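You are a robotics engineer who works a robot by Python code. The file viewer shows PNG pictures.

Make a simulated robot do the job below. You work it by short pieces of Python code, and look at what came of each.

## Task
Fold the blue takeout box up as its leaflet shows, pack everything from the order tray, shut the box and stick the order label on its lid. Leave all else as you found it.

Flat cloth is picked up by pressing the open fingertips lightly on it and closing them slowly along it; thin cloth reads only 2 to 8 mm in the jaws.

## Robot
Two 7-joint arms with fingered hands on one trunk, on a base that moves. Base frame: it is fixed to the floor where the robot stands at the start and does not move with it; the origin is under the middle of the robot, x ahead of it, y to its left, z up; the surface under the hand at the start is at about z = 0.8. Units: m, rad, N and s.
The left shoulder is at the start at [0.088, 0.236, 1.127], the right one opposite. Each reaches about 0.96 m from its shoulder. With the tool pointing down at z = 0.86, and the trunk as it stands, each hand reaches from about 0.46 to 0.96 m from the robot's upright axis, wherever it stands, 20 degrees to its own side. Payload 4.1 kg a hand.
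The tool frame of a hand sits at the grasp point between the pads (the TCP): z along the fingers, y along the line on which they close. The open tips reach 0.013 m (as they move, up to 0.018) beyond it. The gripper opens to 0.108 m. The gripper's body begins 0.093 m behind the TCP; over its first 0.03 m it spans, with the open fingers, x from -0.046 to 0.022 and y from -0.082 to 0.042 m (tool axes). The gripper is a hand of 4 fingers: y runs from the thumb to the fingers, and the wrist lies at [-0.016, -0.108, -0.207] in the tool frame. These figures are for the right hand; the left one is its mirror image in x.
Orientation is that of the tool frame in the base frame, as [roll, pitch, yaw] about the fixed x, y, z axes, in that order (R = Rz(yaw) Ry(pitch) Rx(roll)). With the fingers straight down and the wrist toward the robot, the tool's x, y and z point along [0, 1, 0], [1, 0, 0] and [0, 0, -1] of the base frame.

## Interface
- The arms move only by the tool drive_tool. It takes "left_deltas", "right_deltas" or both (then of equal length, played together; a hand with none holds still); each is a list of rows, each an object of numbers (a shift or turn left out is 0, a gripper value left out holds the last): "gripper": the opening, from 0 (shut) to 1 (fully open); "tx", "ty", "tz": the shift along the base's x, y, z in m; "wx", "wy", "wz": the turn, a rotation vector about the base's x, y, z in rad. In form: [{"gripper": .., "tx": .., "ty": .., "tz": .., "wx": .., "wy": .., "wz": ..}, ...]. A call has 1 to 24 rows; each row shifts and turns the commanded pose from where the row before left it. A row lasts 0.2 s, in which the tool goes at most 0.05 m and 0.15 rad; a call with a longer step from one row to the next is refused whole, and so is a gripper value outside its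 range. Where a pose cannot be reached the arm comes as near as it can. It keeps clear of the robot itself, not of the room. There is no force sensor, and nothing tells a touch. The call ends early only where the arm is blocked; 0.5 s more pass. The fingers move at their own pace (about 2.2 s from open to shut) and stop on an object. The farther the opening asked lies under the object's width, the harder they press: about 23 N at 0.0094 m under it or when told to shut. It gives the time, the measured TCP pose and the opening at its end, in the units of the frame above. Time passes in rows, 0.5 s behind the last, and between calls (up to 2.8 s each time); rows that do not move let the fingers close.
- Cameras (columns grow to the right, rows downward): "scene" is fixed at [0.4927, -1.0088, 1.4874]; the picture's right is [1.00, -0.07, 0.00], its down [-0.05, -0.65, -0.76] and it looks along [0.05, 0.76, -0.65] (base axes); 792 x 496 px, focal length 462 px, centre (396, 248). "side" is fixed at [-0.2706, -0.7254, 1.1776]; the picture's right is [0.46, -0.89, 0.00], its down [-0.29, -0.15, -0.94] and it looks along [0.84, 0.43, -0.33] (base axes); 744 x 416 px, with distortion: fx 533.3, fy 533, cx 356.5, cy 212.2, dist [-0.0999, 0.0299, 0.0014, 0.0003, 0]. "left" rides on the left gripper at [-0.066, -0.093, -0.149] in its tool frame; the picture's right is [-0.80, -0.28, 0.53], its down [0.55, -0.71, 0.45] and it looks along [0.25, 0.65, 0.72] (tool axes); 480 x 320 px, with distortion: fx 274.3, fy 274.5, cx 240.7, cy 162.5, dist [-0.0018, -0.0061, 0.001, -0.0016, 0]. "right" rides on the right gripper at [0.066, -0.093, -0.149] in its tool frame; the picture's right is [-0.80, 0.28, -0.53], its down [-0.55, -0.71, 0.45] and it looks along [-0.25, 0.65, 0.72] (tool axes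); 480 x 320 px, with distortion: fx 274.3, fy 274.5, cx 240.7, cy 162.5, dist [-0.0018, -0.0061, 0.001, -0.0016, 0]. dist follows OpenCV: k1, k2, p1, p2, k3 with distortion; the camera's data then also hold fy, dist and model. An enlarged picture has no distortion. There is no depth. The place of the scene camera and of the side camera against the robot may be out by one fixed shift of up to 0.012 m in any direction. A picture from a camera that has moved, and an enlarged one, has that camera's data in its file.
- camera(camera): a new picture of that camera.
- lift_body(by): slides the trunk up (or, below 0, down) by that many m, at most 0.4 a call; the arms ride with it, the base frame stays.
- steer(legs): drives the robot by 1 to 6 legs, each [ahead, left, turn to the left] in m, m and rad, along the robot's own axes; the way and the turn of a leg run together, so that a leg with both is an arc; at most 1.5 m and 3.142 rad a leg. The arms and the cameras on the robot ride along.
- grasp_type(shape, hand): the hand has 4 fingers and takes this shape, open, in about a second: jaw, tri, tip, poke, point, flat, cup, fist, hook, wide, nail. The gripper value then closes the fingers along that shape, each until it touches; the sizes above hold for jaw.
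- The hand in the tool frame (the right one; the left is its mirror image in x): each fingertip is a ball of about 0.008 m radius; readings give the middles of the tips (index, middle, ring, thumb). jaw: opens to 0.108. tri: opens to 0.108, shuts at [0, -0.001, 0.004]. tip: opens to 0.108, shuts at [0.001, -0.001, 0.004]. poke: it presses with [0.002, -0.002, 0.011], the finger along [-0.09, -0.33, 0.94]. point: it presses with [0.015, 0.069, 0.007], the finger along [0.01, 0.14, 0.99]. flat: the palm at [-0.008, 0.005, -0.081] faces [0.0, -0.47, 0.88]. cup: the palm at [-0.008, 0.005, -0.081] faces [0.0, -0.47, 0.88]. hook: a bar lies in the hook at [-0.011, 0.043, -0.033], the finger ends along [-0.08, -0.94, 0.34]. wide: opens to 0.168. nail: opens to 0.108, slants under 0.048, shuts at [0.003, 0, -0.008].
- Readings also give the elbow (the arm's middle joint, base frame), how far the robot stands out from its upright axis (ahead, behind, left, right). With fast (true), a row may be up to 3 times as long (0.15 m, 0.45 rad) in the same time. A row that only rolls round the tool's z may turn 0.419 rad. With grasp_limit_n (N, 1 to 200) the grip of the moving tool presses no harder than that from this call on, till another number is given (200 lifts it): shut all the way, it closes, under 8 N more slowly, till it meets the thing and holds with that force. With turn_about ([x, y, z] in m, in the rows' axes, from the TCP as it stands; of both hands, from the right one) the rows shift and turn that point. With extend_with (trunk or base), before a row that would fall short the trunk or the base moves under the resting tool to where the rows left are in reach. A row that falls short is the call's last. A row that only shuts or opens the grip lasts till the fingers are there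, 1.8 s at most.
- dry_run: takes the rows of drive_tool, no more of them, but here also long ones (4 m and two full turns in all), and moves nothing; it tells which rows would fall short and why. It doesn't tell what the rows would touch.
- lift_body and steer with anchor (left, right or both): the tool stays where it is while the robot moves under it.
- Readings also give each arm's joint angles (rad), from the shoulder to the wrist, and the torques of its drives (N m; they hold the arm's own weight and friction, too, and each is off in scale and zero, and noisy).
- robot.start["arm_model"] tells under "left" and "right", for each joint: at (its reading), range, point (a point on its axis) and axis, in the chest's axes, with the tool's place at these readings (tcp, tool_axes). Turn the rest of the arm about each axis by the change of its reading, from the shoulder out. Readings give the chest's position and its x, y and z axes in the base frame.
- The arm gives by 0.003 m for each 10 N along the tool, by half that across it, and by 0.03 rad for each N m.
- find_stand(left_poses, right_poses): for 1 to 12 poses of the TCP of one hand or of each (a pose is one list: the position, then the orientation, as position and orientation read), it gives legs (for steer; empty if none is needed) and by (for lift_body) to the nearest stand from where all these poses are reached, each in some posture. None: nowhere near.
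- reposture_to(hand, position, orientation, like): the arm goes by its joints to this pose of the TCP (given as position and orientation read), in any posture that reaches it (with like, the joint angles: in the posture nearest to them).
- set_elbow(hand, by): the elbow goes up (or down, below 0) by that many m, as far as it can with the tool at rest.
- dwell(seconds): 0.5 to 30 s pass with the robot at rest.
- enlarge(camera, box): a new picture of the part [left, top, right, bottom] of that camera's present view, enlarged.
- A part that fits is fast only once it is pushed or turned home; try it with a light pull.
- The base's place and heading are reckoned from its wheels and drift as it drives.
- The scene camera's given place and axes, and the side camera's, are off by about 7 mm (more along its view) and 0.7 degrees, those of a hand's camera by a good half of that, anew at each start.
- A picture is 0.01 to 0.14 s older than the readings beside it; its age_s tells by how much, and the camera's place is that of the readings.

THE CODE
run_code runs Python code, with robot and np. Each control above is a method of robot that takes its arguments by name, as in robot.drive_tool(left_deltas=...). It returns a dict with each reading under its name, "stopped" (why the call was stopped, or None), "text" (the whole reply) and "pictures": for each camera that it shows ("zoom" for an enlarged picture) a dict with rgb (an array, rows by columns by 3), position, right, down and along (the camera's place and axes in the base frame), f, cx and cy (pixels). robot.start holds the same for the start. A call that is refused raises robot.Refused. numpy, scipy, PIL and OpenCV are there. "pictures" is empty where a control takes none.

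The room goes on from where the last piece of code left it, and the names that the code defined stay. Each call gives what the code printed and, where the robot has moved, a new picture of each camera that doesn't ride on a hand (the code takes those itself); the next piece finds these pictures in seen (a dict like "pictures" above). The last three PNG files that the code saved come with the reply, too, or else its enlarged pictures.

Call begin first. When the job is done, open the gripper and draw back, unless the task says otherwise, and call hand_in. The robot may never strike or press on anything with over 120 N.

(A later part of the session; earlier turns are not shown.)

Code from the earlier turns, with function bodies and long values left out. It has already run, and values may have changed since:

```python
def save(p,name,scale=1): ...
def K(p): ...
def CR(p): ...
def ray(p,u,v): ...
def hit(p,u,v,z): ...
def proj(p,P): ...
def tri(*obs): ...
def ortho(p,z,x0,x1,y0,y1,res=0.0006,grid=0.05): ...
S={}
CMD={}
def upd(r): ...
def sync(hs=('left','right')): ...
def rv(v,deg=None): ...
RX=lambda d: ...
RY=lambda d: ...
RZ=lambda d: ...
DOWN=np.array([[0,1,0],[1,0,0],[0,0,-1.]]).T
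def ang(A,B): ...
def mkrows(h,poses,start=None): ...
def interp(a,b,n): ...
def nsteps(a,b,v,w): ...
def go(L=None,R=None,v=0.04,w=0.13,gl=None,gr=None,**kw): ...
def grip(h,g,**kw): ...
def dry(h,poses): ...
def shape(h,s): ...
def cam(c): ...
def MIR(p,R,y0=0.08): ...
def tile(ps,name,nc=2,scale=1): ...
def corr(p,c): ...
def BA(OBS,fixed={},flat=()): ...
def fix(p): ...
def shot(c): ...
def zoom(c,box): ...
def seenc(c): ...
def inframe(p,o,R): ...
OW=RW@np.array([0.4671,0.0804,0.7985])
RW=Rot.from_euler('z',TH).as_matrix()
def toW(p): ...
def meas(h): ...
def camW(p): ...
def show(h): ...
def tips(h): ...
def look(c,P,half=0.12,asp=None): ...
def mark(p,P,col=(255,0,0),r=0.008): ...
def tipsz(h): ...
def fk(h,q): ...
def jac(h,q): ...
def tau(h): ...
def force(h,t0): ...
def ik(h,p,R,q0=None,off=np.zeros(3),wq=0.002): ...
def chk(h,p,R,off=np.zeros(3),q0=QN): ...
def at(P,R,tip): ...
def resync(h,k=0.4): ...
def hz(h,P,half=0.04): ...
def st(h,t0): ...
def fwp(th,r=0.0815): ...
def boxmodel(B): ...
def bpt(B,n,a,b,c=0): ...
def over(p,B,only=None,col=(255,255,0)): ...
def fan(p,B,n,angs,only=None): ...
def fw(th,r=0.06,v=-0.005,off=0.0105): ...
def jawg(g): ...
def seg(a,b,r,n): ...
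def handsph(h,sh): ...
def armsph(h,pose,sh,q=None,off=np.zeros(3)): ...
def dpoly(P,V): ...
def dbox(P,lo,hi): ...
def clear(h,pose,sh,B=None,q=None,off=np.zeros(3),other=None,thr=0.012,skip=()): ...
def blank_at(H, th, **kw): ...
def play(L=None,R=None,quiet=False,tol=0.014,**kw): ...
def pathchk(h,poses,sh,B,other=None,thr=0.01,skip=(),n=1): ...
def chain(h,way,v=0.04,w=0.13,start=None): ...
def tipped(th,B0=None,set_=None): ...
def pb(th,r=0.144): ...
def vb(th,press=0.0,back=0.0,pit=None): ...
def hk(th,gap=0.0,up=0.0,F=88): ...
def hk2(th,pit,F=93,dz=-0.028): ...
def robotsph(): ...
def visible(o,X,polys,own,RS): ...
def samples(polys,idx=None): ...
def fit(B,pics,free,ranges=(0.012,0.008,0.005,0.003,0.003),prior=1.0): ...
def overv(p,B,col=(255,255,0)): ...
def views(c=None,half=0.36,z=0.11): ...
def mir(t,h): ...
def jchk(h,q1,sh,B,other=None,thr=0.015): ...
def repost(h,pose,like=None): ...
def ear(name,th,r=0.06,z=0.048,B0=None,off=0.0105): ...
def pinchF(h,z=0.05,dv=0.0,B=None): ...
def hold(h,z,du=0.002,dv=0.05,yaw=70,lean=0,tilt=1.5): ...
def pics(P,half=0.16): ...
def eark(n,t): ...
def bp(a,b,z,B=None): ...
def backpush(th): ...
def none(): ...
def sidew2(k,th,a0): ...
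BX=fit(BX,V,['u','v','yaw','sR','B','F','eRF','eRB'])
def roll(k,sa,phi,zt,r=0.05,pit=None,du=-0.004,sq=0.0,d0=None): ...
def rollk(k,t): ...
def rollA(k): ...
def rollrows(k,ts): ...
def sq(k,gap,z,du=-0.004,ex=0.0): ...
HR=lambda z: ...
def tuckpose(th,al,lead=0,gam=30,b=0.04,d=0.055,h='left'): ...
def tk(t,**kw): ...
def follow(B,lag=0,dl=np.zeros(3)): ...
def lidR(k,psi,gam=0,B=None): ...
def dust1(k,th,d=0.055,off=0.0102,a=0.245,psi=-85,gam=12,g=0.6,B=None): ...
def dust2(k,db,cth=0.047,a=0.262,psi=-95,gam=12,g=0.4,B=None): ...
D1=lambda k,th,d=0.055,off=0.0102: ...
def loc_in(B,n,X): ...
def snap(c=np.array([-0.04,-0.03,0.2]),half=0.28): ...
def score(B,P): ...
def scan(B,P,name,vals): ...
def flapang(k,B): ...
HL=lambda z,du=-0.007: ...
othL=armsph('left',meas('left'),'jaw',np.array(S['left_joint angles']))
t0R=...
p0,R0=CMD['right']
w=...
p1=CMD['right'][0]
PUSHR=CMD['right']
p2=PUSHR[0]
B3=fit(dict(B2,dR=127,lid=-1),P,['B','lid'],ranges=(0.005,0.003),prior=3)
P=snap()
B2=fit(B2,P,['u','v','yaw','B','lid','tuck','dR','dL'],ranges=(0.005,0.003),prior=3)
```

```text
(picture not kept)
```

```python
BX.update(u=-0.1245,v=-0.0124,yaw=0.4,B=90,lid=-0.8,tuck=86.5,dR=92,dL=96)
Rr=CMD['right'][1]
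def lidpush(al,Bw=90,gap=0.0):
    B=dict(BX,lid=al,B=Bw); e=bpt(B,'tuck',0.408,-0.062)
    return at(e+np.array([-0.0095-gap,0,0.002]),Rr,jawg(0.6)[1])
w=chain('right',[(lidpush(-0.8,gap=0.04)[0]+np.array([0,-0.1,0]),Rr),lidpush(-0.8,gap=0.04)],v=0.025)
pathchk('right',w,'jaw',BX,other=othL,thr=0.015)
P_,r_,n_=armsph('right',lidpush(-0.8),'jaw'); 
print(clear('right',lidpush(-0.8,gap=0.03),'jaw',BX,other=othL,thr=0.03))
for al,Bw in ((-10,86),(-20,84),(-32,83)): chk('right',*lidpush(al,Bw),q0=np.array(S['right_joint angles']))
```

```text
9 e 0.000 m 0.26 [ 0.05  1.04 -0.86  2.26  0.43  0.05  1.69] ['f1-tuck 15']
10 e 0.000 m 0.25 [ 0.06  0.96 -0.87  2.27  0.4  -0.02  1.68] ['f1-tuck 10', 'f2-tuck 13']
['f0-tuck 17', 'f1-tuck 1', 'f2-tuck 6', 'f2-dR 22']
right e 0.0000 m 0.46 [ 0.3   0.96 -0.94  2.06  0.27  0.07  1.99] elb [-0.43 -0.54  0.33] wr [-0.19 -0.3   0.29]
right e 0.0000 m 0.56 [ 0.42  0.95 -0.99  1.96  0.33  0.11  2.  ] elb [-0.39 -0.54  0.35] wr [-0.15 -0.3   0.29]
right e 0.0000 m 0.69 [ 0.54  0.93 -1.06  1.82  0.38  0.18  2.01] elb [-0.36 -0.52  0.36] wr [-0.11 -0.3   0.29]
at 828 s; pictures: none, as the robot has not moved
```

```python
def lidpush(al,Bw=90,gap=0.0):
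    B=dict(BX,lid=al,B=Bw); e=bpt(B,'tuck',0.408,-0.03)
    return at(e+np.array([-0.028-gap,0,0.002]),Rr,jawg(0.6)[1])
w=chain('right',[(lidpush(-0.8,gap=0.022)[0]+np.array([0,-0.12,0]),Rr),lidpush(-0.8,gap=0.022)],v=0.025)
pathchk('right',w,'jaw',BX,other=othL,thr=0.008)
play(R=w)
play(R=chain('right',[lidpush(-0.8),lidpush(-8,86),lidpush(-16,84)],v=0.008))
P=snap()
B2=scan(dict(BX,B=85),P[1:2],'lid',np.arange(-30,0,1.5))
B2=fit(B2,P,['B','lid','tuck'],ranges=(0.008,0.005,0.003),prior=3)
tile([overv(p,B2) for p in P],'a.png'); none()
```

```text
11 e 0.000 m 0.24 [ 0.07  0.86 -0.88  2.27  0.36 -0.11  1.68] []
right p [-0.2058 -0.051   0.2668] err [-0.9 -0.1  0.6] aerr [-0.1  0.2 -0.1] gap 0.0656 q [ 0.05  0.86 -0.86  2.3   0.42 -0.14  1.62] elb [-0.51  -0.528  0.288]
right p [-0.1078 -0.0501  0.2803] err [ 0.   0.3 -0.9] aerr [ 0.1  0.2 -0.1] gap 0.0656 q [ 0.32  0.88 -0.9   2.12  0.58 -0.08  1.66] elb [-0.417 -0.522  0.314]
{'B': 84.9, 'lid': -16.2, 'tuck': 87.8}
at 836 s; pictures: scene, side, a.png, n.png
```

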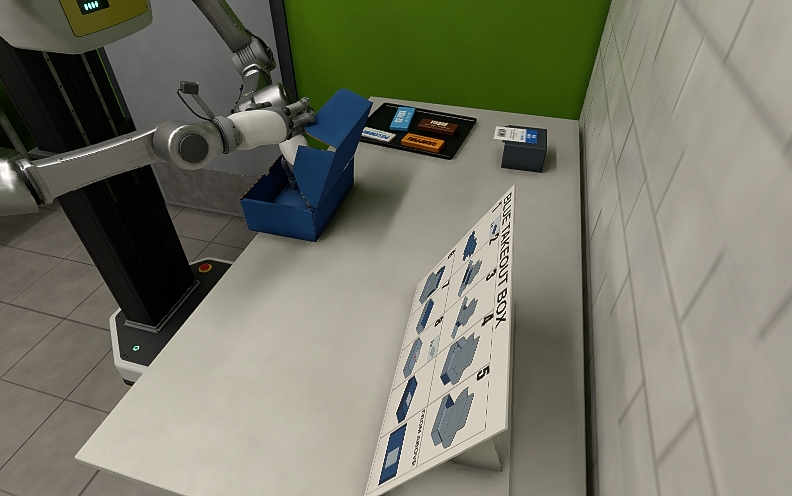

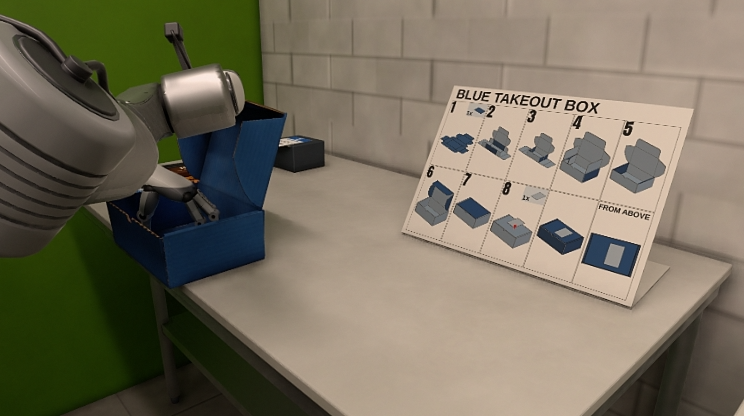

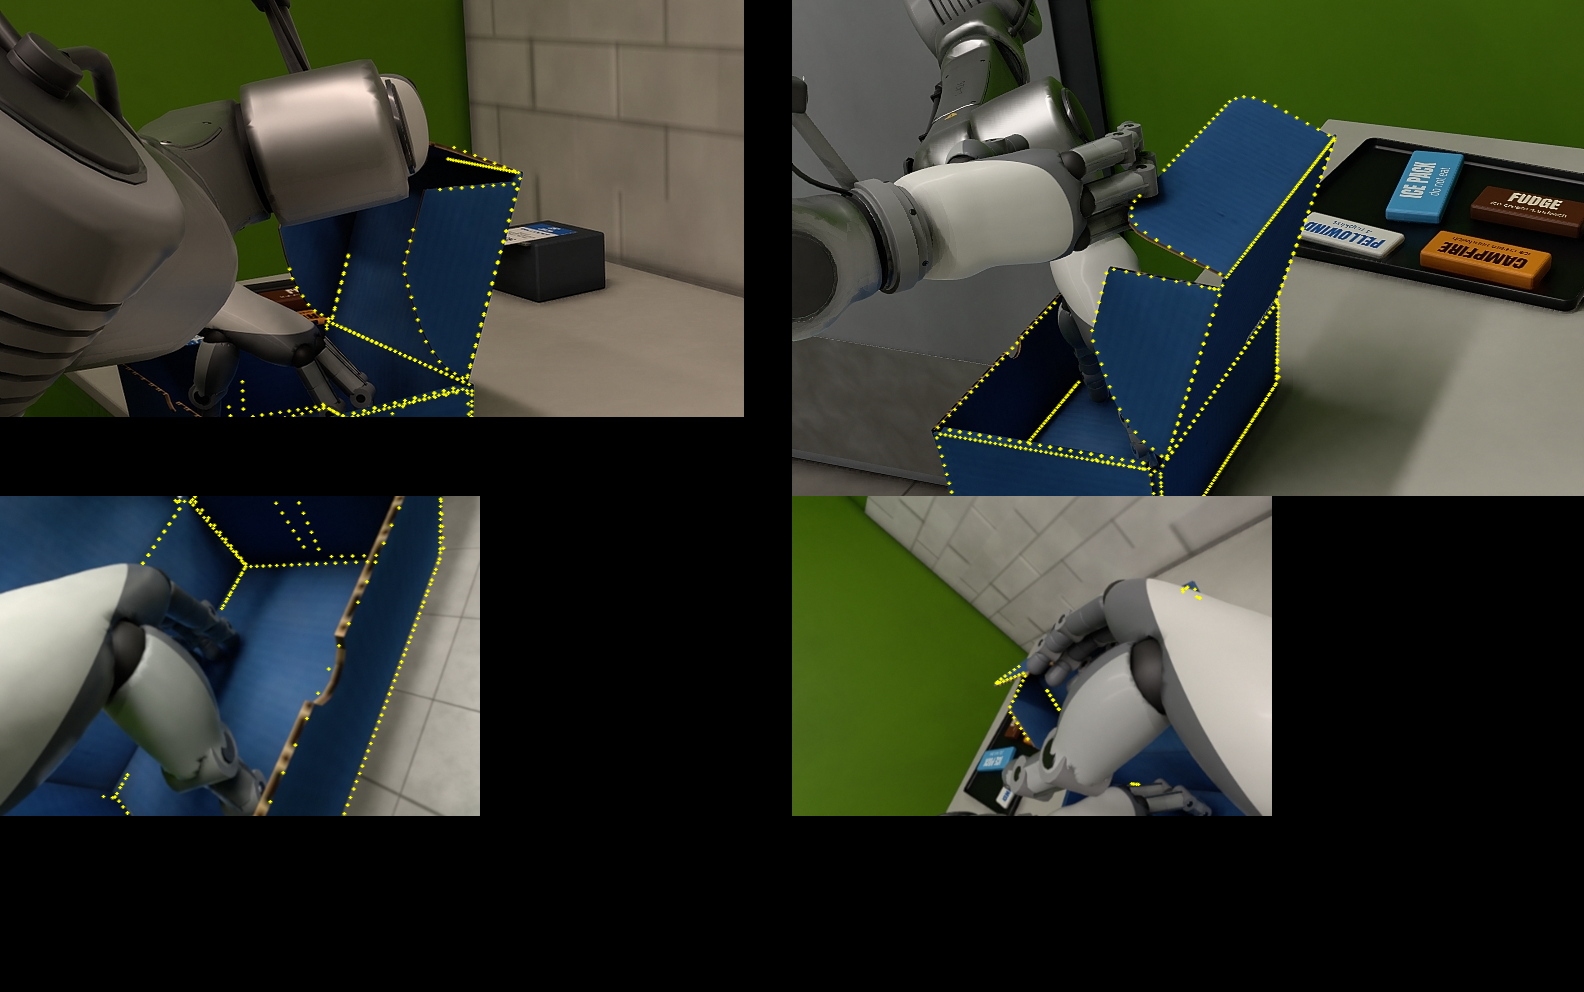

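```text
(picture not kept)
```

```python
t0R=tau('right')
play(R=chain('right',[lidpush(-24,84),lidpush(-33,83.5)],v=0.008)); st('right',t0R)
P=snap(); B3=scan(dict(B2,B=83.5),P[1:2],'lid',np.arange(-40,-15,1.5)); B3=fit(B3,P,['B','lid','tuck'],ranges=(0.008,0.005,0.003),prior=3)
pr=CMD['right']
play(R=chain('right',[(pr[0]+np.array([-0.06,0,0]),Rr)],v=0.01)+chain('right',[(pr[0]+np.array([-0.09,-0.12,0]),Rr),(pr[0]+np.array([-0.08,-0.28,0.03]),Rr)],start=(pr[0]+np.array([-0.06,0,0]),Rr)))
P=snap(); B2=scan(B3,P[1:2],'lid',np.arange(-36,-10,1.5)); B2=fit(B2,P,['u','v','yaw','B','lid','tuck','dR'],ranges=(0.008,0.005,0.003),prior=3)
tile([overv(p,B2) for p in P],'a.png'); none()
```

```text
right p [-0.051  -0.0496  0.2754] err [0.  0.3 0.5] aerr [0.2 0.1 0. ] gap 0.066 q [ 0.49  0.88 -1.    1.96  0.68  0.02  1.67] elb [-0.364 -0.511  0.337]
err [0.  0.3 0.5] idx [-0.0125 -0.0383  0.2835] th [-0.091  -0.0532  0.2709] F [6.8 3.4 0.5]
{'B': 84.5, 'lid': -33.8, 'tuck': 89.1}
right p [-0.1312 -0.3336  0.3066] err [-0.2 -3.7  1.7] aerr [ 0.1  0.1 -0.1] gap 0.0659 q [ 0.35  1.53 -1.15  1.86  0.5   0.78  1.99] elb [-0.471 -0.627  0.52 ]
{'u': -0.124, 'v': -0.0118, 'yaw': 0.7, 'B': 85.5, 'lid': -14.8, 'tuck': 92.4, 'dR': 92.3}
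at 842 s; pictures: scene, side, a.png, n.png
```

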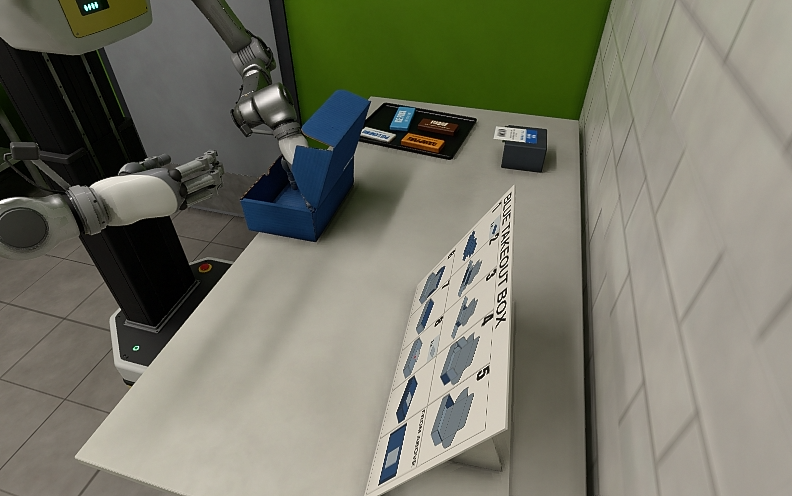

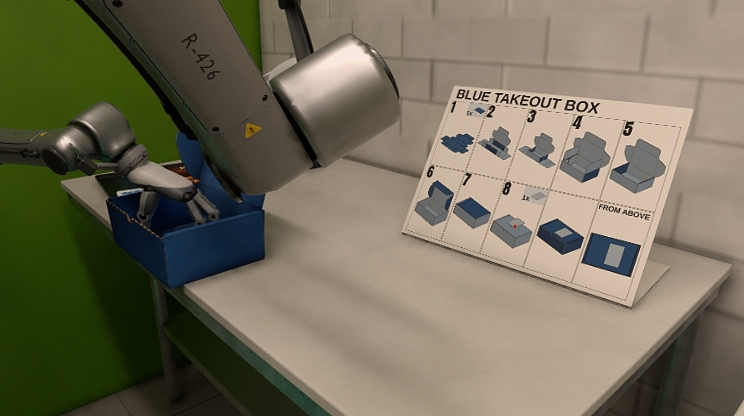

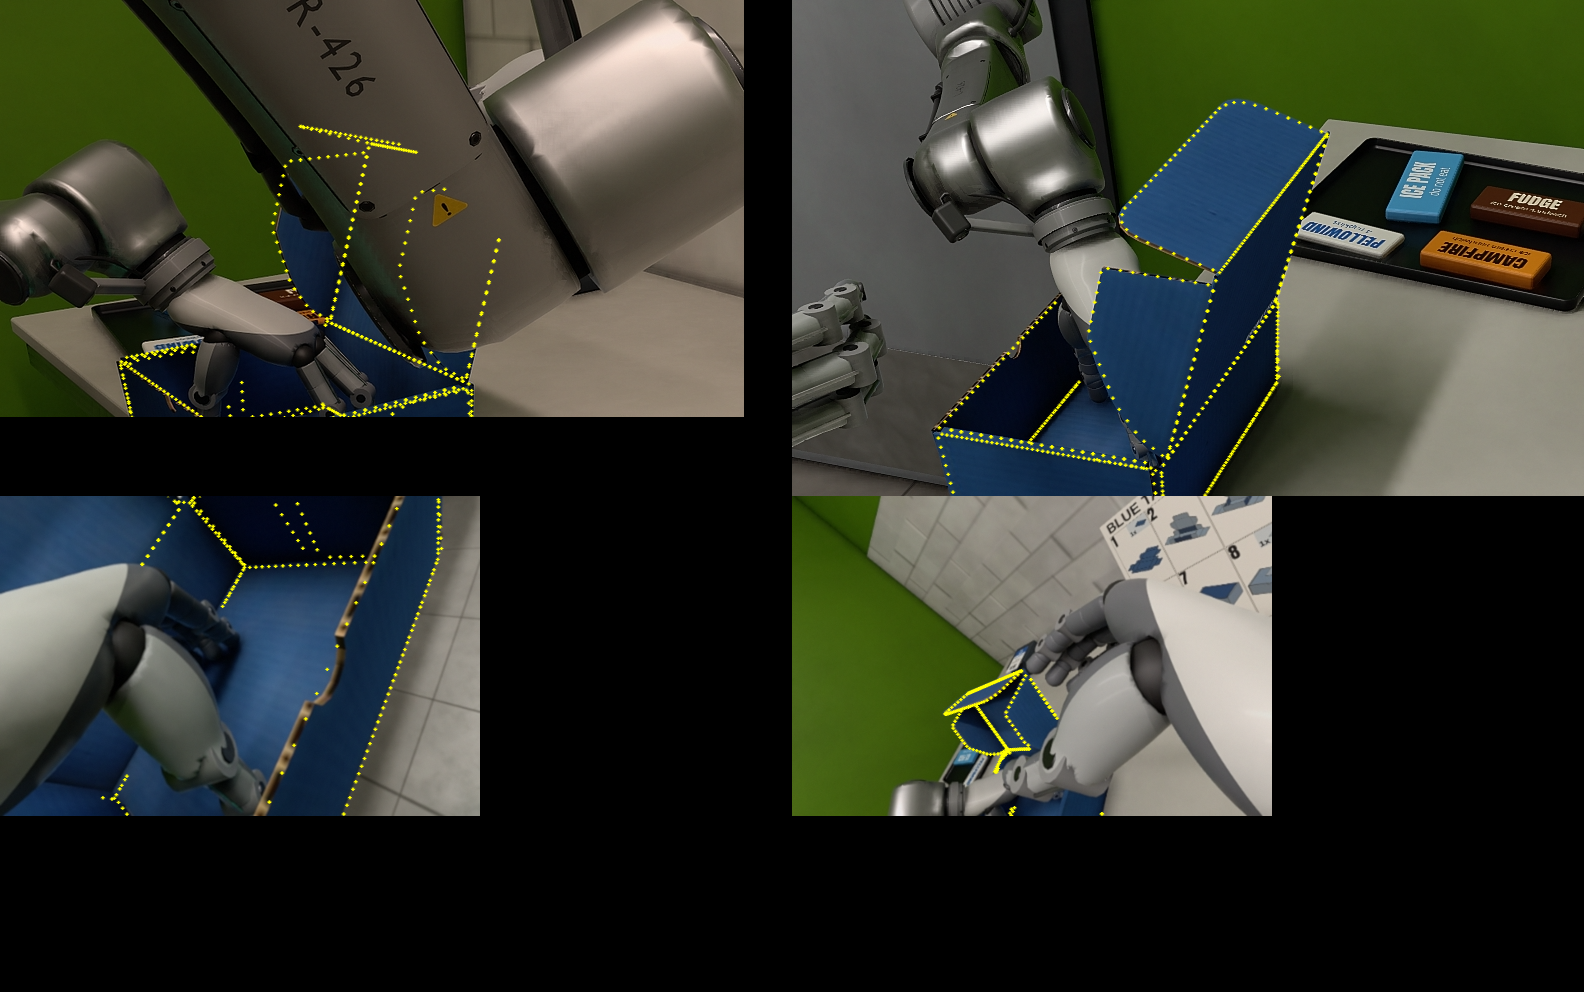

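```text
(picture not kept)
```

```python
BX.update(u=-0.1245,v=-0.012,yaw=0.5,B=85.5,lid=-14.8,tuck=92,dR=92)
pl=CMD['left']
play(L=chain('left',[(pl[0]+np.array([0,0,0.022]),pl[1])],v=0.008))
PF=lambda z,B=None:(lambda p:(p[0],RZ(-4)@p[1]))(pinchF('left',z,0.032,B))
top=PF(0.05); top=(top[0]+np.array([0,0,0.062]),top[1])
w=chain('left',[HL(0.112,-0.012),top],v=0.025)
pathchk('left',w,'jaw',BX,thr=0.01,skip=('base','table'))
play(L=w); grip('left',0.3)
play(L=chain('left',[PF(0.05)],v=0.015))
grip('left',0.0,grasp_limit_n=10)
P=snap(np.array([-0.08,-0.02,0.12]),0.3); B2=fit(BX,P,['u','v','yaw','F'],ranges=(0.012,0.008,0.005,0.003),prior=1)
tile([overv(p,B2) for p in P],'a.png'); none()
```

```text
left p [-0.1342  0.0001  0.0286] err [-1.3 -0.   0.6] aerr [ 0.1 -0.1  0.1] gap 0.1068 q [ 0.3   0.42 -1.03  1.88  0.12 -1.06  0.56] elb [-0.419  0.354  0.212]
8 e 0.000 m 0.34 [ 0.14  0.26 -1.04  2.17 -0.3  -1.67  0.97] []
left p [-0.2082  0.0206  0.1184] err [0.7 1.3 1.9] aerr [-0.  -0.1 -0.2] gap 0.1071 q [ 0.13  0.26 -1.04  2.18 -0.31 -1.66  0.96] elb [-0.489  0.299  0.182]
left p [-0.208   0.0205  0.118 ] err [1.  1.2 1.5] aerr [ 0.1 -0.2 -0.3] gap 0.0322 q [ 0.13  0.26 -1.04  2.18 -0.31 -1.66  0.96] elb [-0.489  0.299  0.182]
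left p [-0.2111  0.0225  0.0541] err [-2.2  3.2 -0.4] aerr [ 0.2 -0.  -0.3] gap 0.0323 q [ 0.08  0.29 -1.06  2.03 -0.35 -1.47  1.03] elb [-0.511  0.311  0.184]
left p [-0.2112  0.0224  0.0542] err [-2.2  3.1 -0.3] aerr [ 0.1 -0.2 -0.4] gap 0.0007 q [ 0.08  0.29 -1.06  2.03 -0.35 -1.47  1.03] elb [-0.512  0.312  0.18 ]
{'u': -0.1253, 'v': -0.0133, 'yaw': 0.8, 'F': 86.9}
at 853 s; pictures: scene, side, a.png, n.png
```

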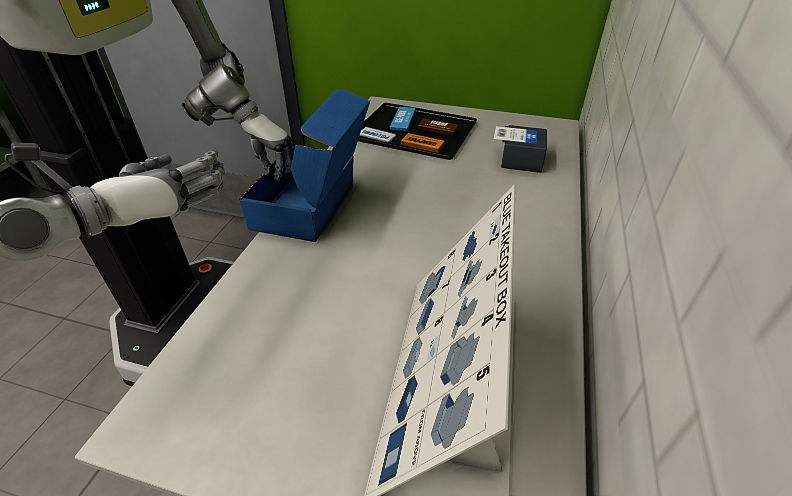

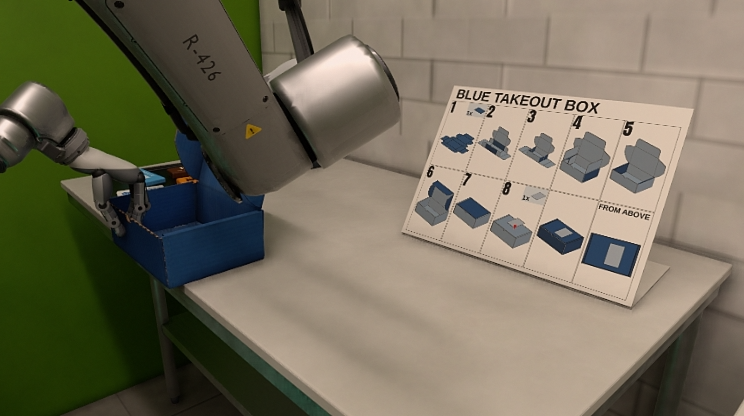

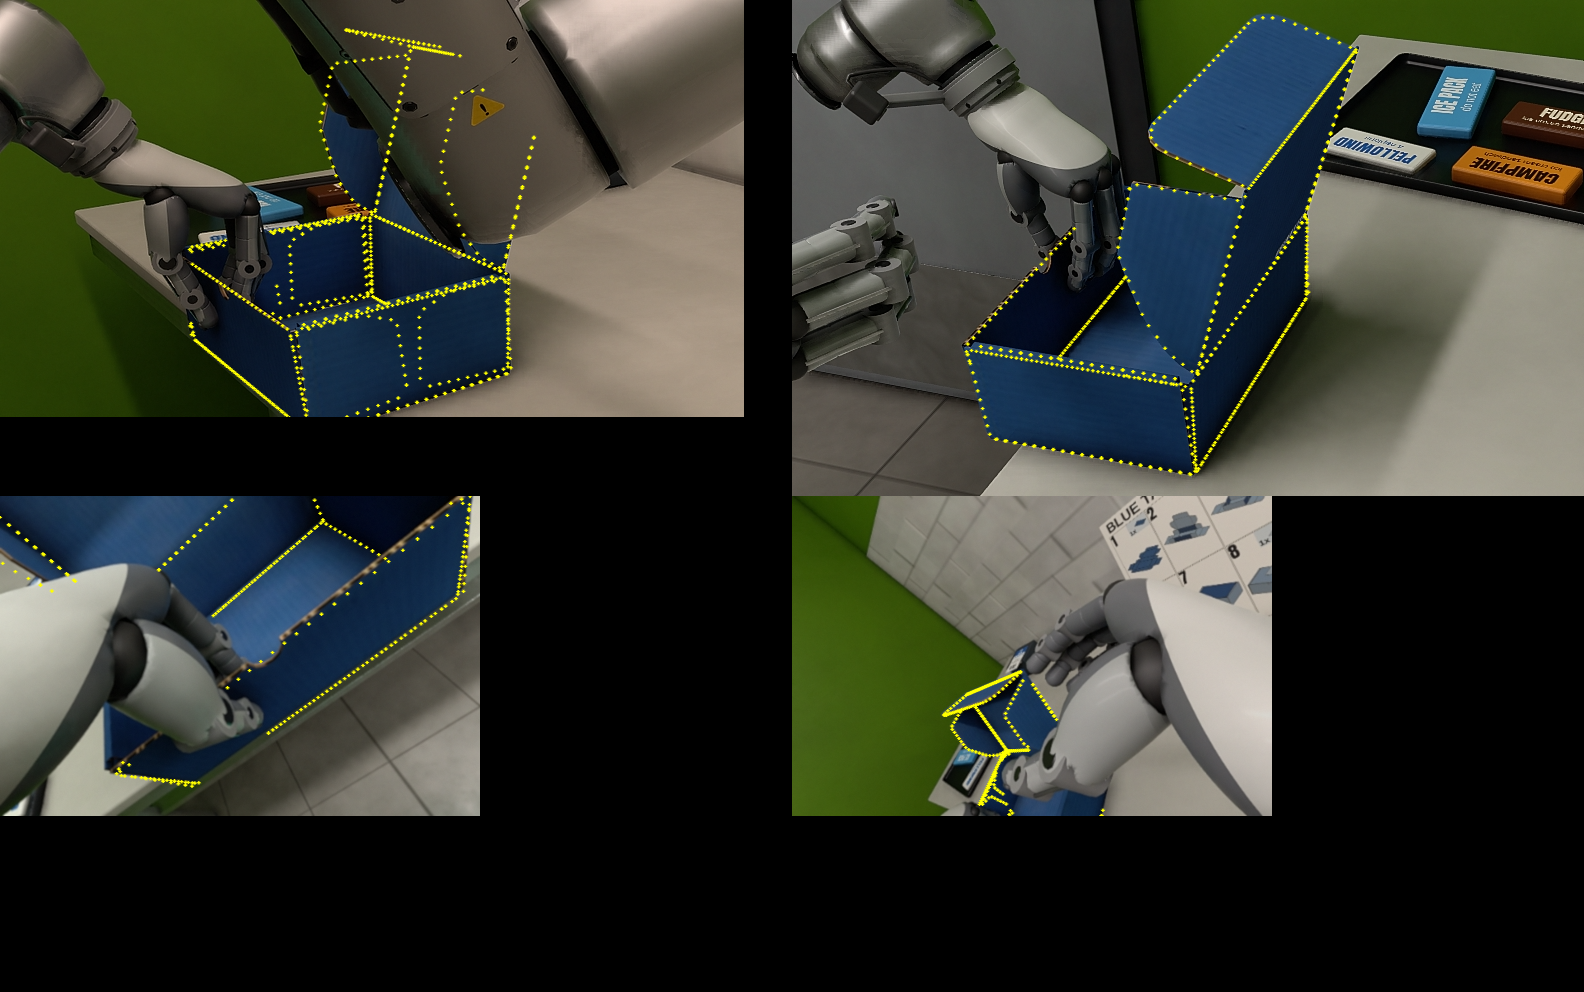

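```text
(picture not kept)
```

```python
pl=CMD['left']
play(L=chain('left',[(pl[0]+np.array([0.125,0.025,0.001]),pl[1])],v=0.01))
grip('left',0.3)
pl=CMD['left']; play(L=chain('left',[(pl[0]+np.array([-0.002,0,0.075]),pl[1])],v=0.015))
BX.update(u=-0.0005,v=0.012,yaw=0.8)
cc=np.array([0.04,0.0,0.14]); P=snap(cc,0.3); B2=fit(BX,P,['u','v','yaw','F','B','lid','tuck'],ranges=(0.012,0.008,0.005,0.003),prior=1)
tile([overv(p,B2) for p in P],'a.png'); none()
print(robot.start['text'][:600]); print(S.keys()); print(RW,OW)
```

```text
left p [-0.0833  0.0459  0.0551] err [ 0.6  1.7 -0.4] aerr [0.2 0.1 0. ] gap 0.0004 q [ 0.29  0.29 -0.9   1.82 -0.12 -1.36  0.96] elb [-0.422  0.305  0.202]
left p [-0.0835  0.046   0.0551] err [ 0.4  1.7 -0.4] aerr [ 0.2 -0.   0. ] gap 0.0323 q [ 0.29  0.29 -0.9   1.82 -0.12 -1.36  0.96] elb [-0.422  0.305  0.202]
left p [-0.0848  0.0429  0.1291] err [ 1.2 -1.4 -1.4] aerr [ 0.2 -0.   0. ] gap 0.0324 q [ 0.36  0.3  -0.86  1.99 -0.05 -1.58  0.94] elb [-0.395  0.305  0.214]
{'u': 0.0017, 'v': 0.0101, 'yaw': 1.1, 'F': 86.5, 'B': 85.3, 'lid': -13.9, 'tuck': 91.7}
clock: 0.0
left_position: [0.5884, 0.2775, 1.0731]
left_orientation: [-3.14, 0.001, 1.571]
left_finger_gap: 0.1073
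left_shape: jaw
left_fingertips: [[-0.0102, 0.0612, 0.0039], [0.0103, 0.0619, 0.0045], [0.0279, 0.062, 0.0005], [0.0072, -0.0603, 0.0016]]
left_joint angles: [0.963, 1.098, -0.386, 2.26, 1.138, -1.841, 1.061]
left_joint torques: [16.33, 11.43, 8.32, -0.35, -1.29, 0.47, 0.17]
left_elbow: [0.3304, 0.5296, 1.0763]
right_position: [0.5715, -0.2603, 0.9648]
right_orientation: [-3.14, 0.001, 1.571]
right_finger_gap: 0.1078
right_shape: jaw
right_fingertips: [[0.0094, 0.0609, 0.004], [-0
dict_keys(['stopped', 'clock', 'left_position', 'left_orientation', 'left_finger_gap', 'left_shape', 'left_fingertips', 'left_joint angles', 'left_joint torques', 'left_elbow', 'right_position', 'right_orientation', 'right_finger_gap', 'right_shape', 'right_fingertips', 'right_joint angles', 'right_joint torques', 'right_elbow', 'trunk travel left (down, up)', 'robot x, y, heading', 'stands out', 'chest position', 'chest axes', "left joints allow a turn about the tool's z of", "right joints allow a turn about the tool's z of", 'right hand out of reach, approached as far as the arm can'])
[[ 0.9316  0.3634  0.    ]
 [-0.3634  0.9316 -0.    ]
 [-0.      0.      1.    ]] [ 0.4659 -0.087   0.7985]
at 860 s; pictures: scene, side, a.png, n.png
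```

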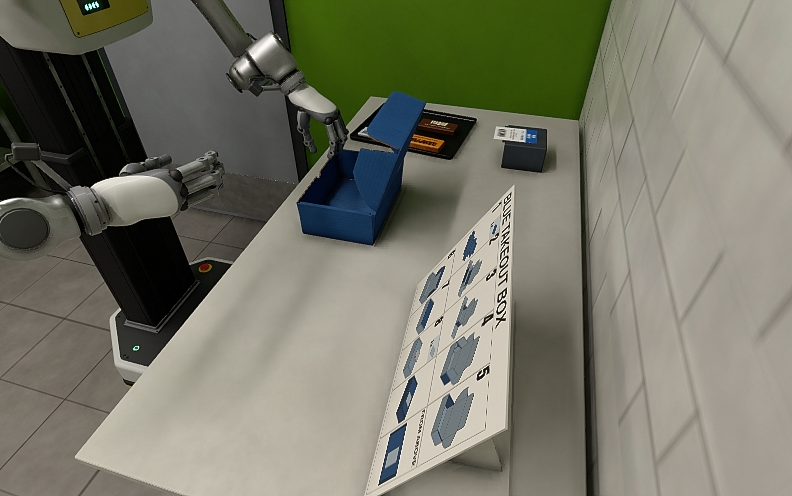

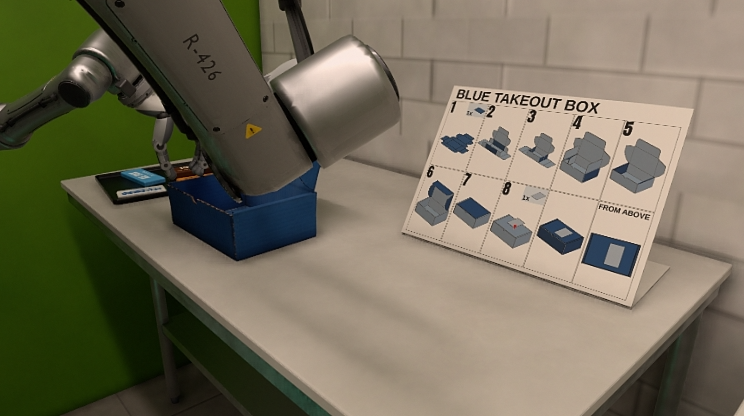

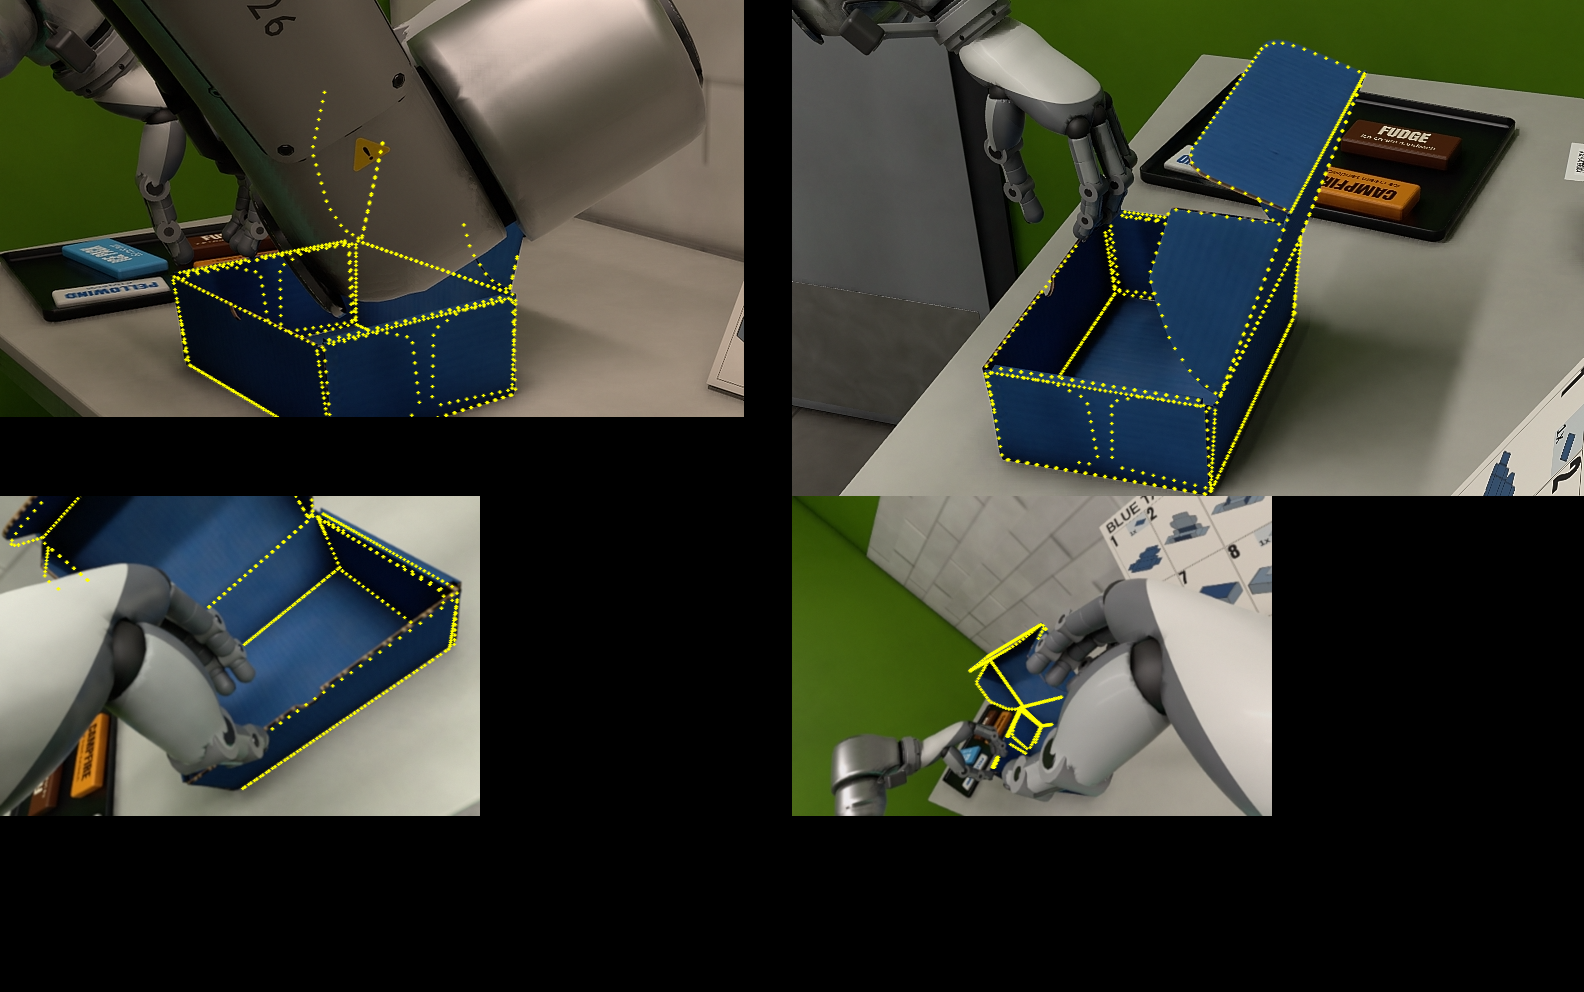

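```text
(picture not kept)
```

```python
BX.update(B2)
print(S['stands out'],S['robot x, y, heading'],S['trunk travel left (down, up)'],toW(S['chest position']))
for off in ([0.14,0,-0.05],[0.14,0.08,-0.05],[0.14,0.08,-0.12]):
    off=np.array(off); print(off)
    for p,yw in (((0.11,0.465,0.02),-90),((0.09,0.35,0.02),-90),((-0.055,0.35,0.01),-90),((-0.015,0.49,0.02),0),((-0.02,0.055,0.02),-90),((-0.02,-0.035,0.02),-90),((-0.02,0.055,0.14),-90)):
        chk('left',p,RZ(yw)@DOWN,off,q0=np.array([0.9,1.0,-1.5,1.5,0.6,-0.6,0.2]))
```

```text
[0.605, 0.289, 0.389, 0.687] [-0.1203, 0.1294, -0.365] [-0.859, 0.081] [-0.6205 -0.016   0.5541]
[ 0.14  0.   -0.05]
left e 0.0001 m 0.60 [ 0.68  0.92 -0.67  0.96  1.82 -1.4  -1.69] elb [-0.19  0.49  0.35] wr [0.13 0.57 0.23]
left e 0.0001 m 0.87 [ 0.63  1.   -0.84  1.42  1.83 -1.14 -1.36] elb [-0.21  0.51  0.35] wr [0.11 0.46 0.23]
left e 0.0001 m 0.62 [ 0.46  1.3  -1.02  1.89  1.84 -0.79 -1.27] elb [-0.3   0.58  0.41] wr [-0.04  0.46  0.22]
left e 0.0001 m 0.63 [-0.07  1.3  -0.67  1.89  0.35 -0.53  1.03] elb [-0.41  0.59  0.38] wr [-0.12  0.51  0.23]
left e 0.0000 m 0.51 [ 1.04  0.85 -1.71  2.    1.05 -0.46 -0.1 ] elb [-0.11  0.44  0.4 ] wr [-0.    0.16  0.23]
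left e 0.0000 m 0.59 [ 1.02  0.65 -1.65  1.92  0.95 -0.57  0.05] elb [-0.09  0.38  0.36] wr [-0.    0.07  0.23]
left e 0.0002 m 0.07 [ 1.97  0.56 -2.5   2.19  2.09  0.3  -0.51] elb [-0.04  0.26  0.67] wr [-0.    0.16  0.35]
[ 0.14  0.08 -0.05]
left e 0.0001 m 0.76 [ 0.65  0.95 -0.77  1.24  1.83 -1.24 -1.47] elb [-0.2   0.58  0.34] wr [0.13 0.57 0.23]
left e 0.0001 m 0.96 [ 0.69  0.96 -0.96  1.55  1.75 -1.01 -1.16] elb [-0.19  0.58  0.35] wr [0.11 0.46 0.23]
left e 0.0001 m 0.49 [ 0.65  1.25 -1.29  2.02  1.64 -0.62 -0.97] elb [-0.25  0.64  0.41] wr [-0.04  0.46  0.22]
left e 0.0001 m 0.50 [-0.01  1.22 -0.75  2.02  0.21 -0.73  1.15] elb [-0.4   0.66  0.35] wr [-0.12  0.51  0.23]
left e 0.0000 m 0.58 [ 1.02  0.67 -1.65  1.93  0.96 -0.55  0.04] elb [-0.09  0.47  0.36] wr [-0.    0.16  0.23]
left e 0.0000 m 0.71 [ 1.03  0.46 -1.6   1.8   0.92 -0.64  0.11] elb [-0.07  0.39  0.33] wr [-0.    0.07  0.23]
left e 0.0000 m 0.36 [ 1.17  0.78 -1.53  2.16  1.1  -0.7   0.11] elb [-0.07  0.49  0.43] wr [-0.    0.16  0.35]
[ 0.14  0.08 -0.12]
left e 0.0001 m 0.74 [ 0.69  1.07 -0.77  1.4   1.89 -1.26 -1.36] elb [-0.2   0.61  0.31] wr [0.13 0.57 0.23]
left e 0.0001 m 0.82 [ 0.75  1.07 -0.95  1.69  1.81 -1.04 -1.06] elb [-0.19  0.6   0.32] wr [0.11 0.46 0.23]
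left e 0.0001 m 0.35 [ 0.73  1.37 -1.27  2.16  1.7  -0.66 -0.9 ] elb [-0.26  0.66  0.39] wr [-0.04  0.46  0.22]
left e 0.0001 m 0.35 [ 0.15  1.46 -0.92  2.17  0.23 -0.72  1.36] elb [-0.37  0.68  0.37] wr [-0.12  0.51  0.23]
left e 0.0000 m 0.44 [ 1.1   0.74 -1.59  2.07  1.02 -0.64  0.09] elb [-0.08  0.48  0.33] wr [-0.    0.16  0.23]
left e 0.0000 m 0.57 [ 1.12  0.52 -1.55  1.94  0.98 -0.72  0.18] elb [-0.06  0.4   0.3 ] wr [-0.    0.07  0.23]
left e 0.0000 m 0.27 [ 1.26  0.84 -1.44  2.24  1.23 -0.77  0.13] elb [-0.07  0.5   0.4 ] wr [-0.    0.16  0.35]
at 860 s; pictures: none, as the robot has not moved
```

```python
PR=(np.array([-0.2,-0.33,0.36]),RZ(20)@RY(-20)@DOWN)
q=chk('right',*PR,q0=np.array([0.5,0.7,-0.6,2.2,0.6,-1.1,0.8]))
for PRp in ([-0.15,-0.33,0.36],[-0.1,-0.33,0.38]): chk('right',PRp,PR[1],q0=q)
PR=(np.array([-0.12,-0.33,0.38]),PR[1]); q=chk('right',*PR,q0=q)
ok=jchk('right',q,'jaw',BX,other=armsph('left',meas('left'),'jaw',np.array(S['left_joint angles'])),thr=0.04); print(ok)
if ok: repost('right',PR,q)
pre=shot('left'); preS=look('scene',meas('left')[0],0.1); preT=look('side',meas('left')[0],0.1); m0=meas('left')
Bl0=fit(BX,[pre],['u','v','yaw'],ranges=(0.006,0.003,0.002))
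r=upd(robot.steer(legs=[[0.13,0.07,0.0]],anchor='left')); print(r['stopped'],S['robot x, y, heading'],toW(S['chest position']))
sync(); show('left'); print((meas('left')[0]-m0[0])*1000)
post=shot('left'); postS=look('scene',m0[0],0.1); postT=look('side',m0[0],0.1)
Bl1=fit(BX,[post],['u','v','yaw'],ranges=(0.01,0.006,0.003,0.002))
tile([preS,postS,overv(pre,Bl0),overv(post,Bl1)],'a.png'); none()
```

```text
right e 0.0099 m 0.02 [-1.13  1.78  0.47  2.49 -0.32 -0.42  1.8 ] elb [-0.57 -0.63  0.65] wr [-0.35 -0.41  0.51]
right e 0.0000 m 0.05 [-1.1   1.94  0.5   2.41 -0.25 -0.45  1.89] elb [-0.52 -0.62  0.67] wr [-0.31 -0.4   0.52]
right e 0.0000 m 0.08 [-1.07  2.04  0.56  2.3  -0.15 -0.38  1.92] elb [-0.48 -0.6   0.69] wr [-0.26 -0.4   0.54]
right e 0.0000 m 0.11 [-1.05  1.98  0.54  2.36 -0.1  -0.42  1.84] elb [-0.5  -0.61  0.68] wr [-0.28 -0.4   0.54]
True
right p [-0.1204 -0.3295  0.3788] err [-0.4  0.5 -1.2] aerr [ 0.   0.2 -0.1] gap 0.0659 q [-0.89  1.97  0.39  2.39 -0.08 -0.42  1.82] elb [-0.507 -0.608  0.679]
{'u': 0.0029, 'v': 0.0068, 'yaw': 1.2}
None [0.0248, 0.1494, -0.354] [-0.4922  0.0551  0.5543]
left p [-0.0848  0.0431  0.1289] err [0. 0. 0.] aerr [0. 0. 0.] gap 0.0324 q [ 0.21  0.17 -1.13  2.12 -0.33 -1.75  1.04] elb [-0.334  0.33   0.182]
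[-0.0363  0.0932  0.2   ]
{'u': 0.0026, 'v': 0.0056, 'yaw': 1.1}
at 867 s; pictures: scene, side, a.png, n.png
```

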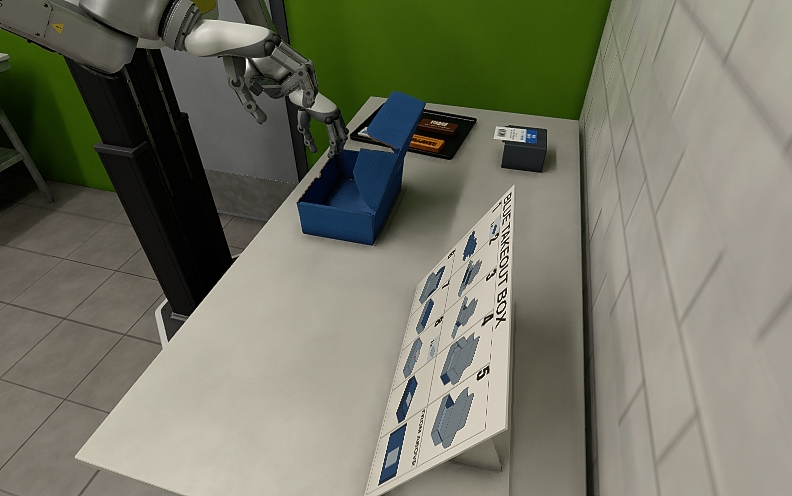

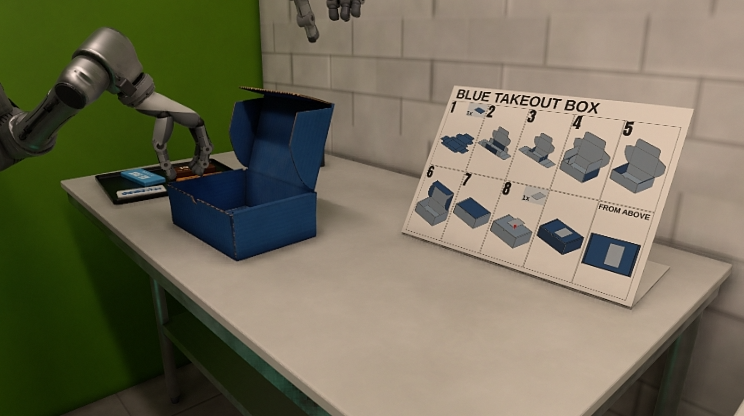

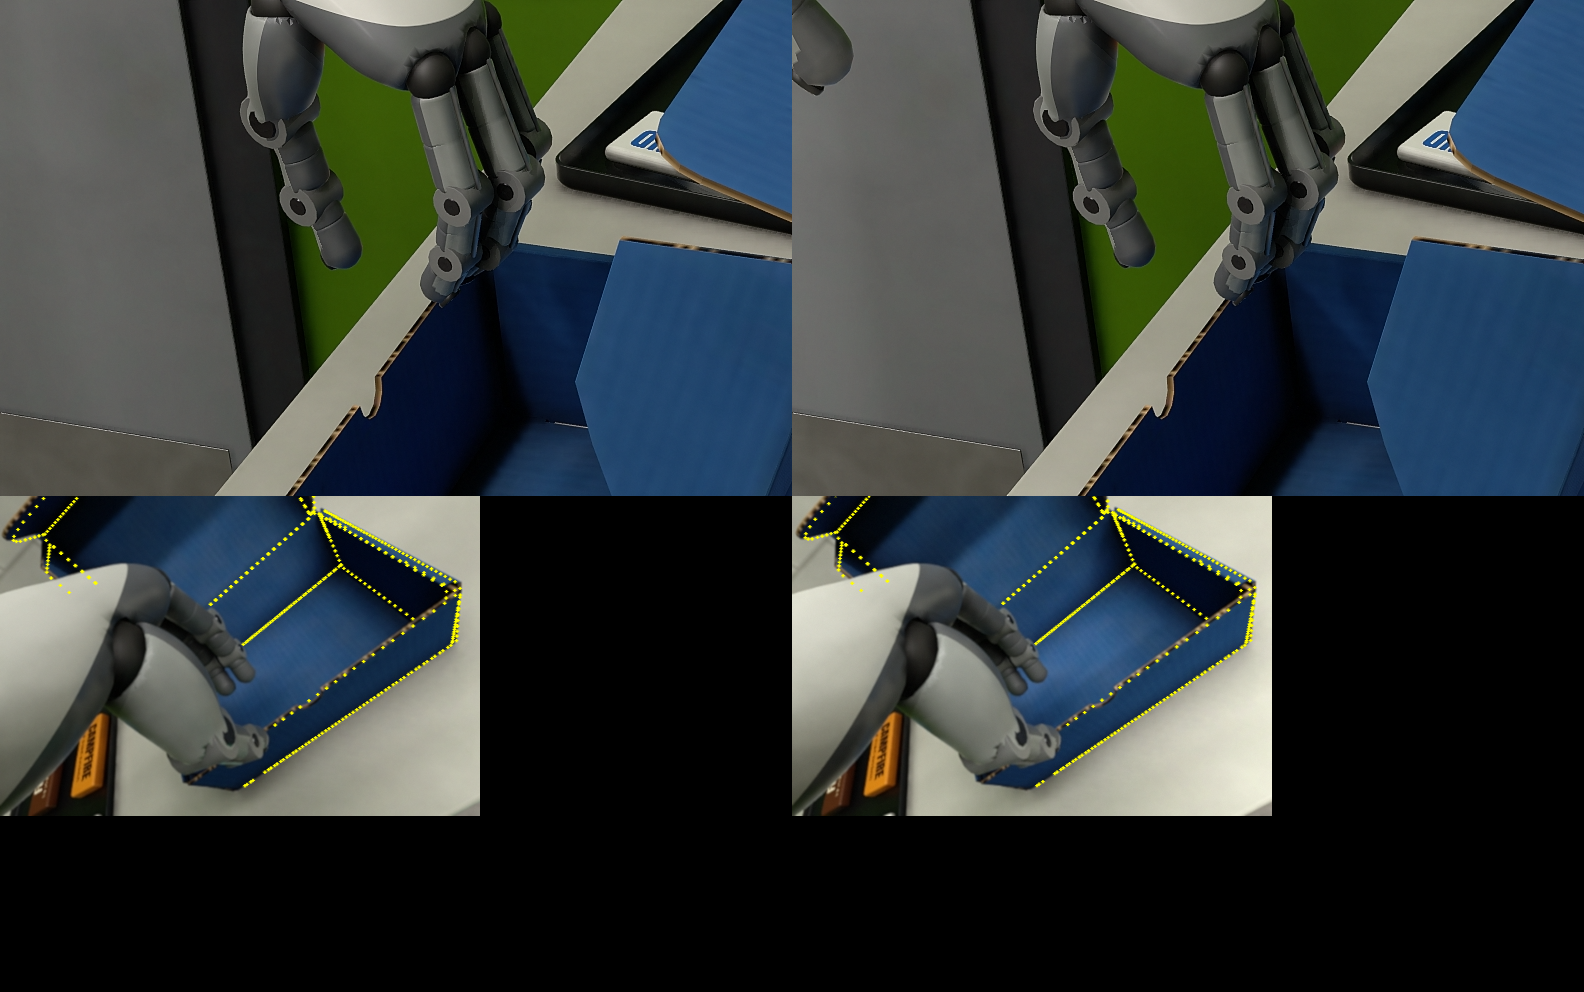

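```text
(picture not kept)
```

```python
w=chain('left',[(np.array([-0.085,0.2,0.15]),RZ(-10)@DOWN),(np.array([-0.04,0.52,0.14]),RZ(-10)@DOWN)])
pathchk('left',w,'jaw',BX,thr=0.02); w[2]=w[2]+(0.7,); play(L=w)
T1=shot('left'); T1z=zoom('left',[200,0,480,187]); T1y=zoom('left',[200,120,480,307])
TS=look('side',np.array([0.03,0.43,0.01]),0.2); TC=look('scene',np.array([0.12,0.43,0.01]),0.3)
tile([T1,T1z,T1y,TS,TC],'a.png',nc=3); none()
```

```text
4 e 0.000 m 0.08 [ 0.06  0.67 -0.82  2.44  0.01 -1.5   0.86] []
5 e 0.000 m 0.08 [ 0.02  0.75 -0.73  2.44  0.09 -1.41  0.84] []
12 e 0.000 m 0.38 [-0.22  1.25 -0.32  2.13  0.66 -0.74  0.59] []
left p [-0.0397  0.5204  0.1412] err [0.3 0.4 1.2] aerr [-0.3  0.  -0.1] gap 0.0764 q [-0.23  1.25 -0.31  2.14  0.66 -0.74  0.6 ] elb [-0.46   0.66   0.427]
at 870 s; pictures: scene, side, n.png
```

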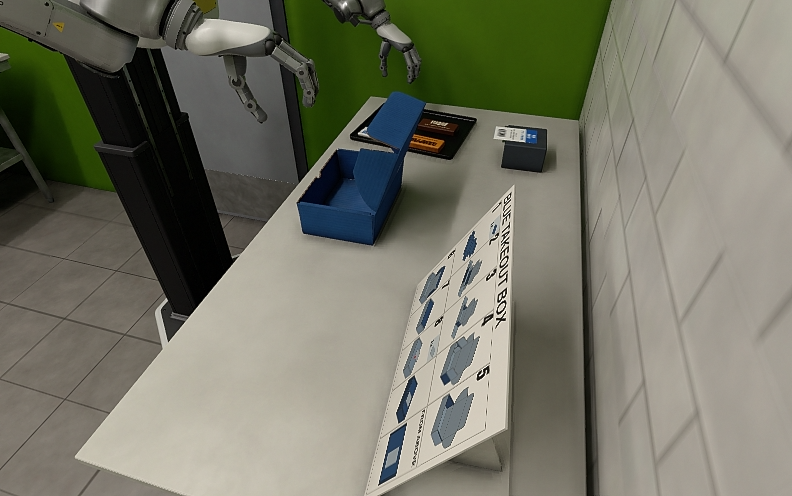

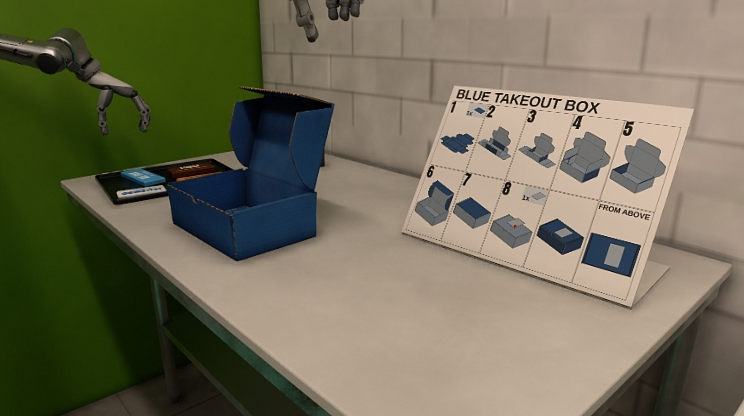

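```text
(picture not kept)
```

```python
tile([T1,T1z,T1y,TS],'a.png',nc=2); none()
```

```text
at 870 s; pictures: a.png, n.png
```

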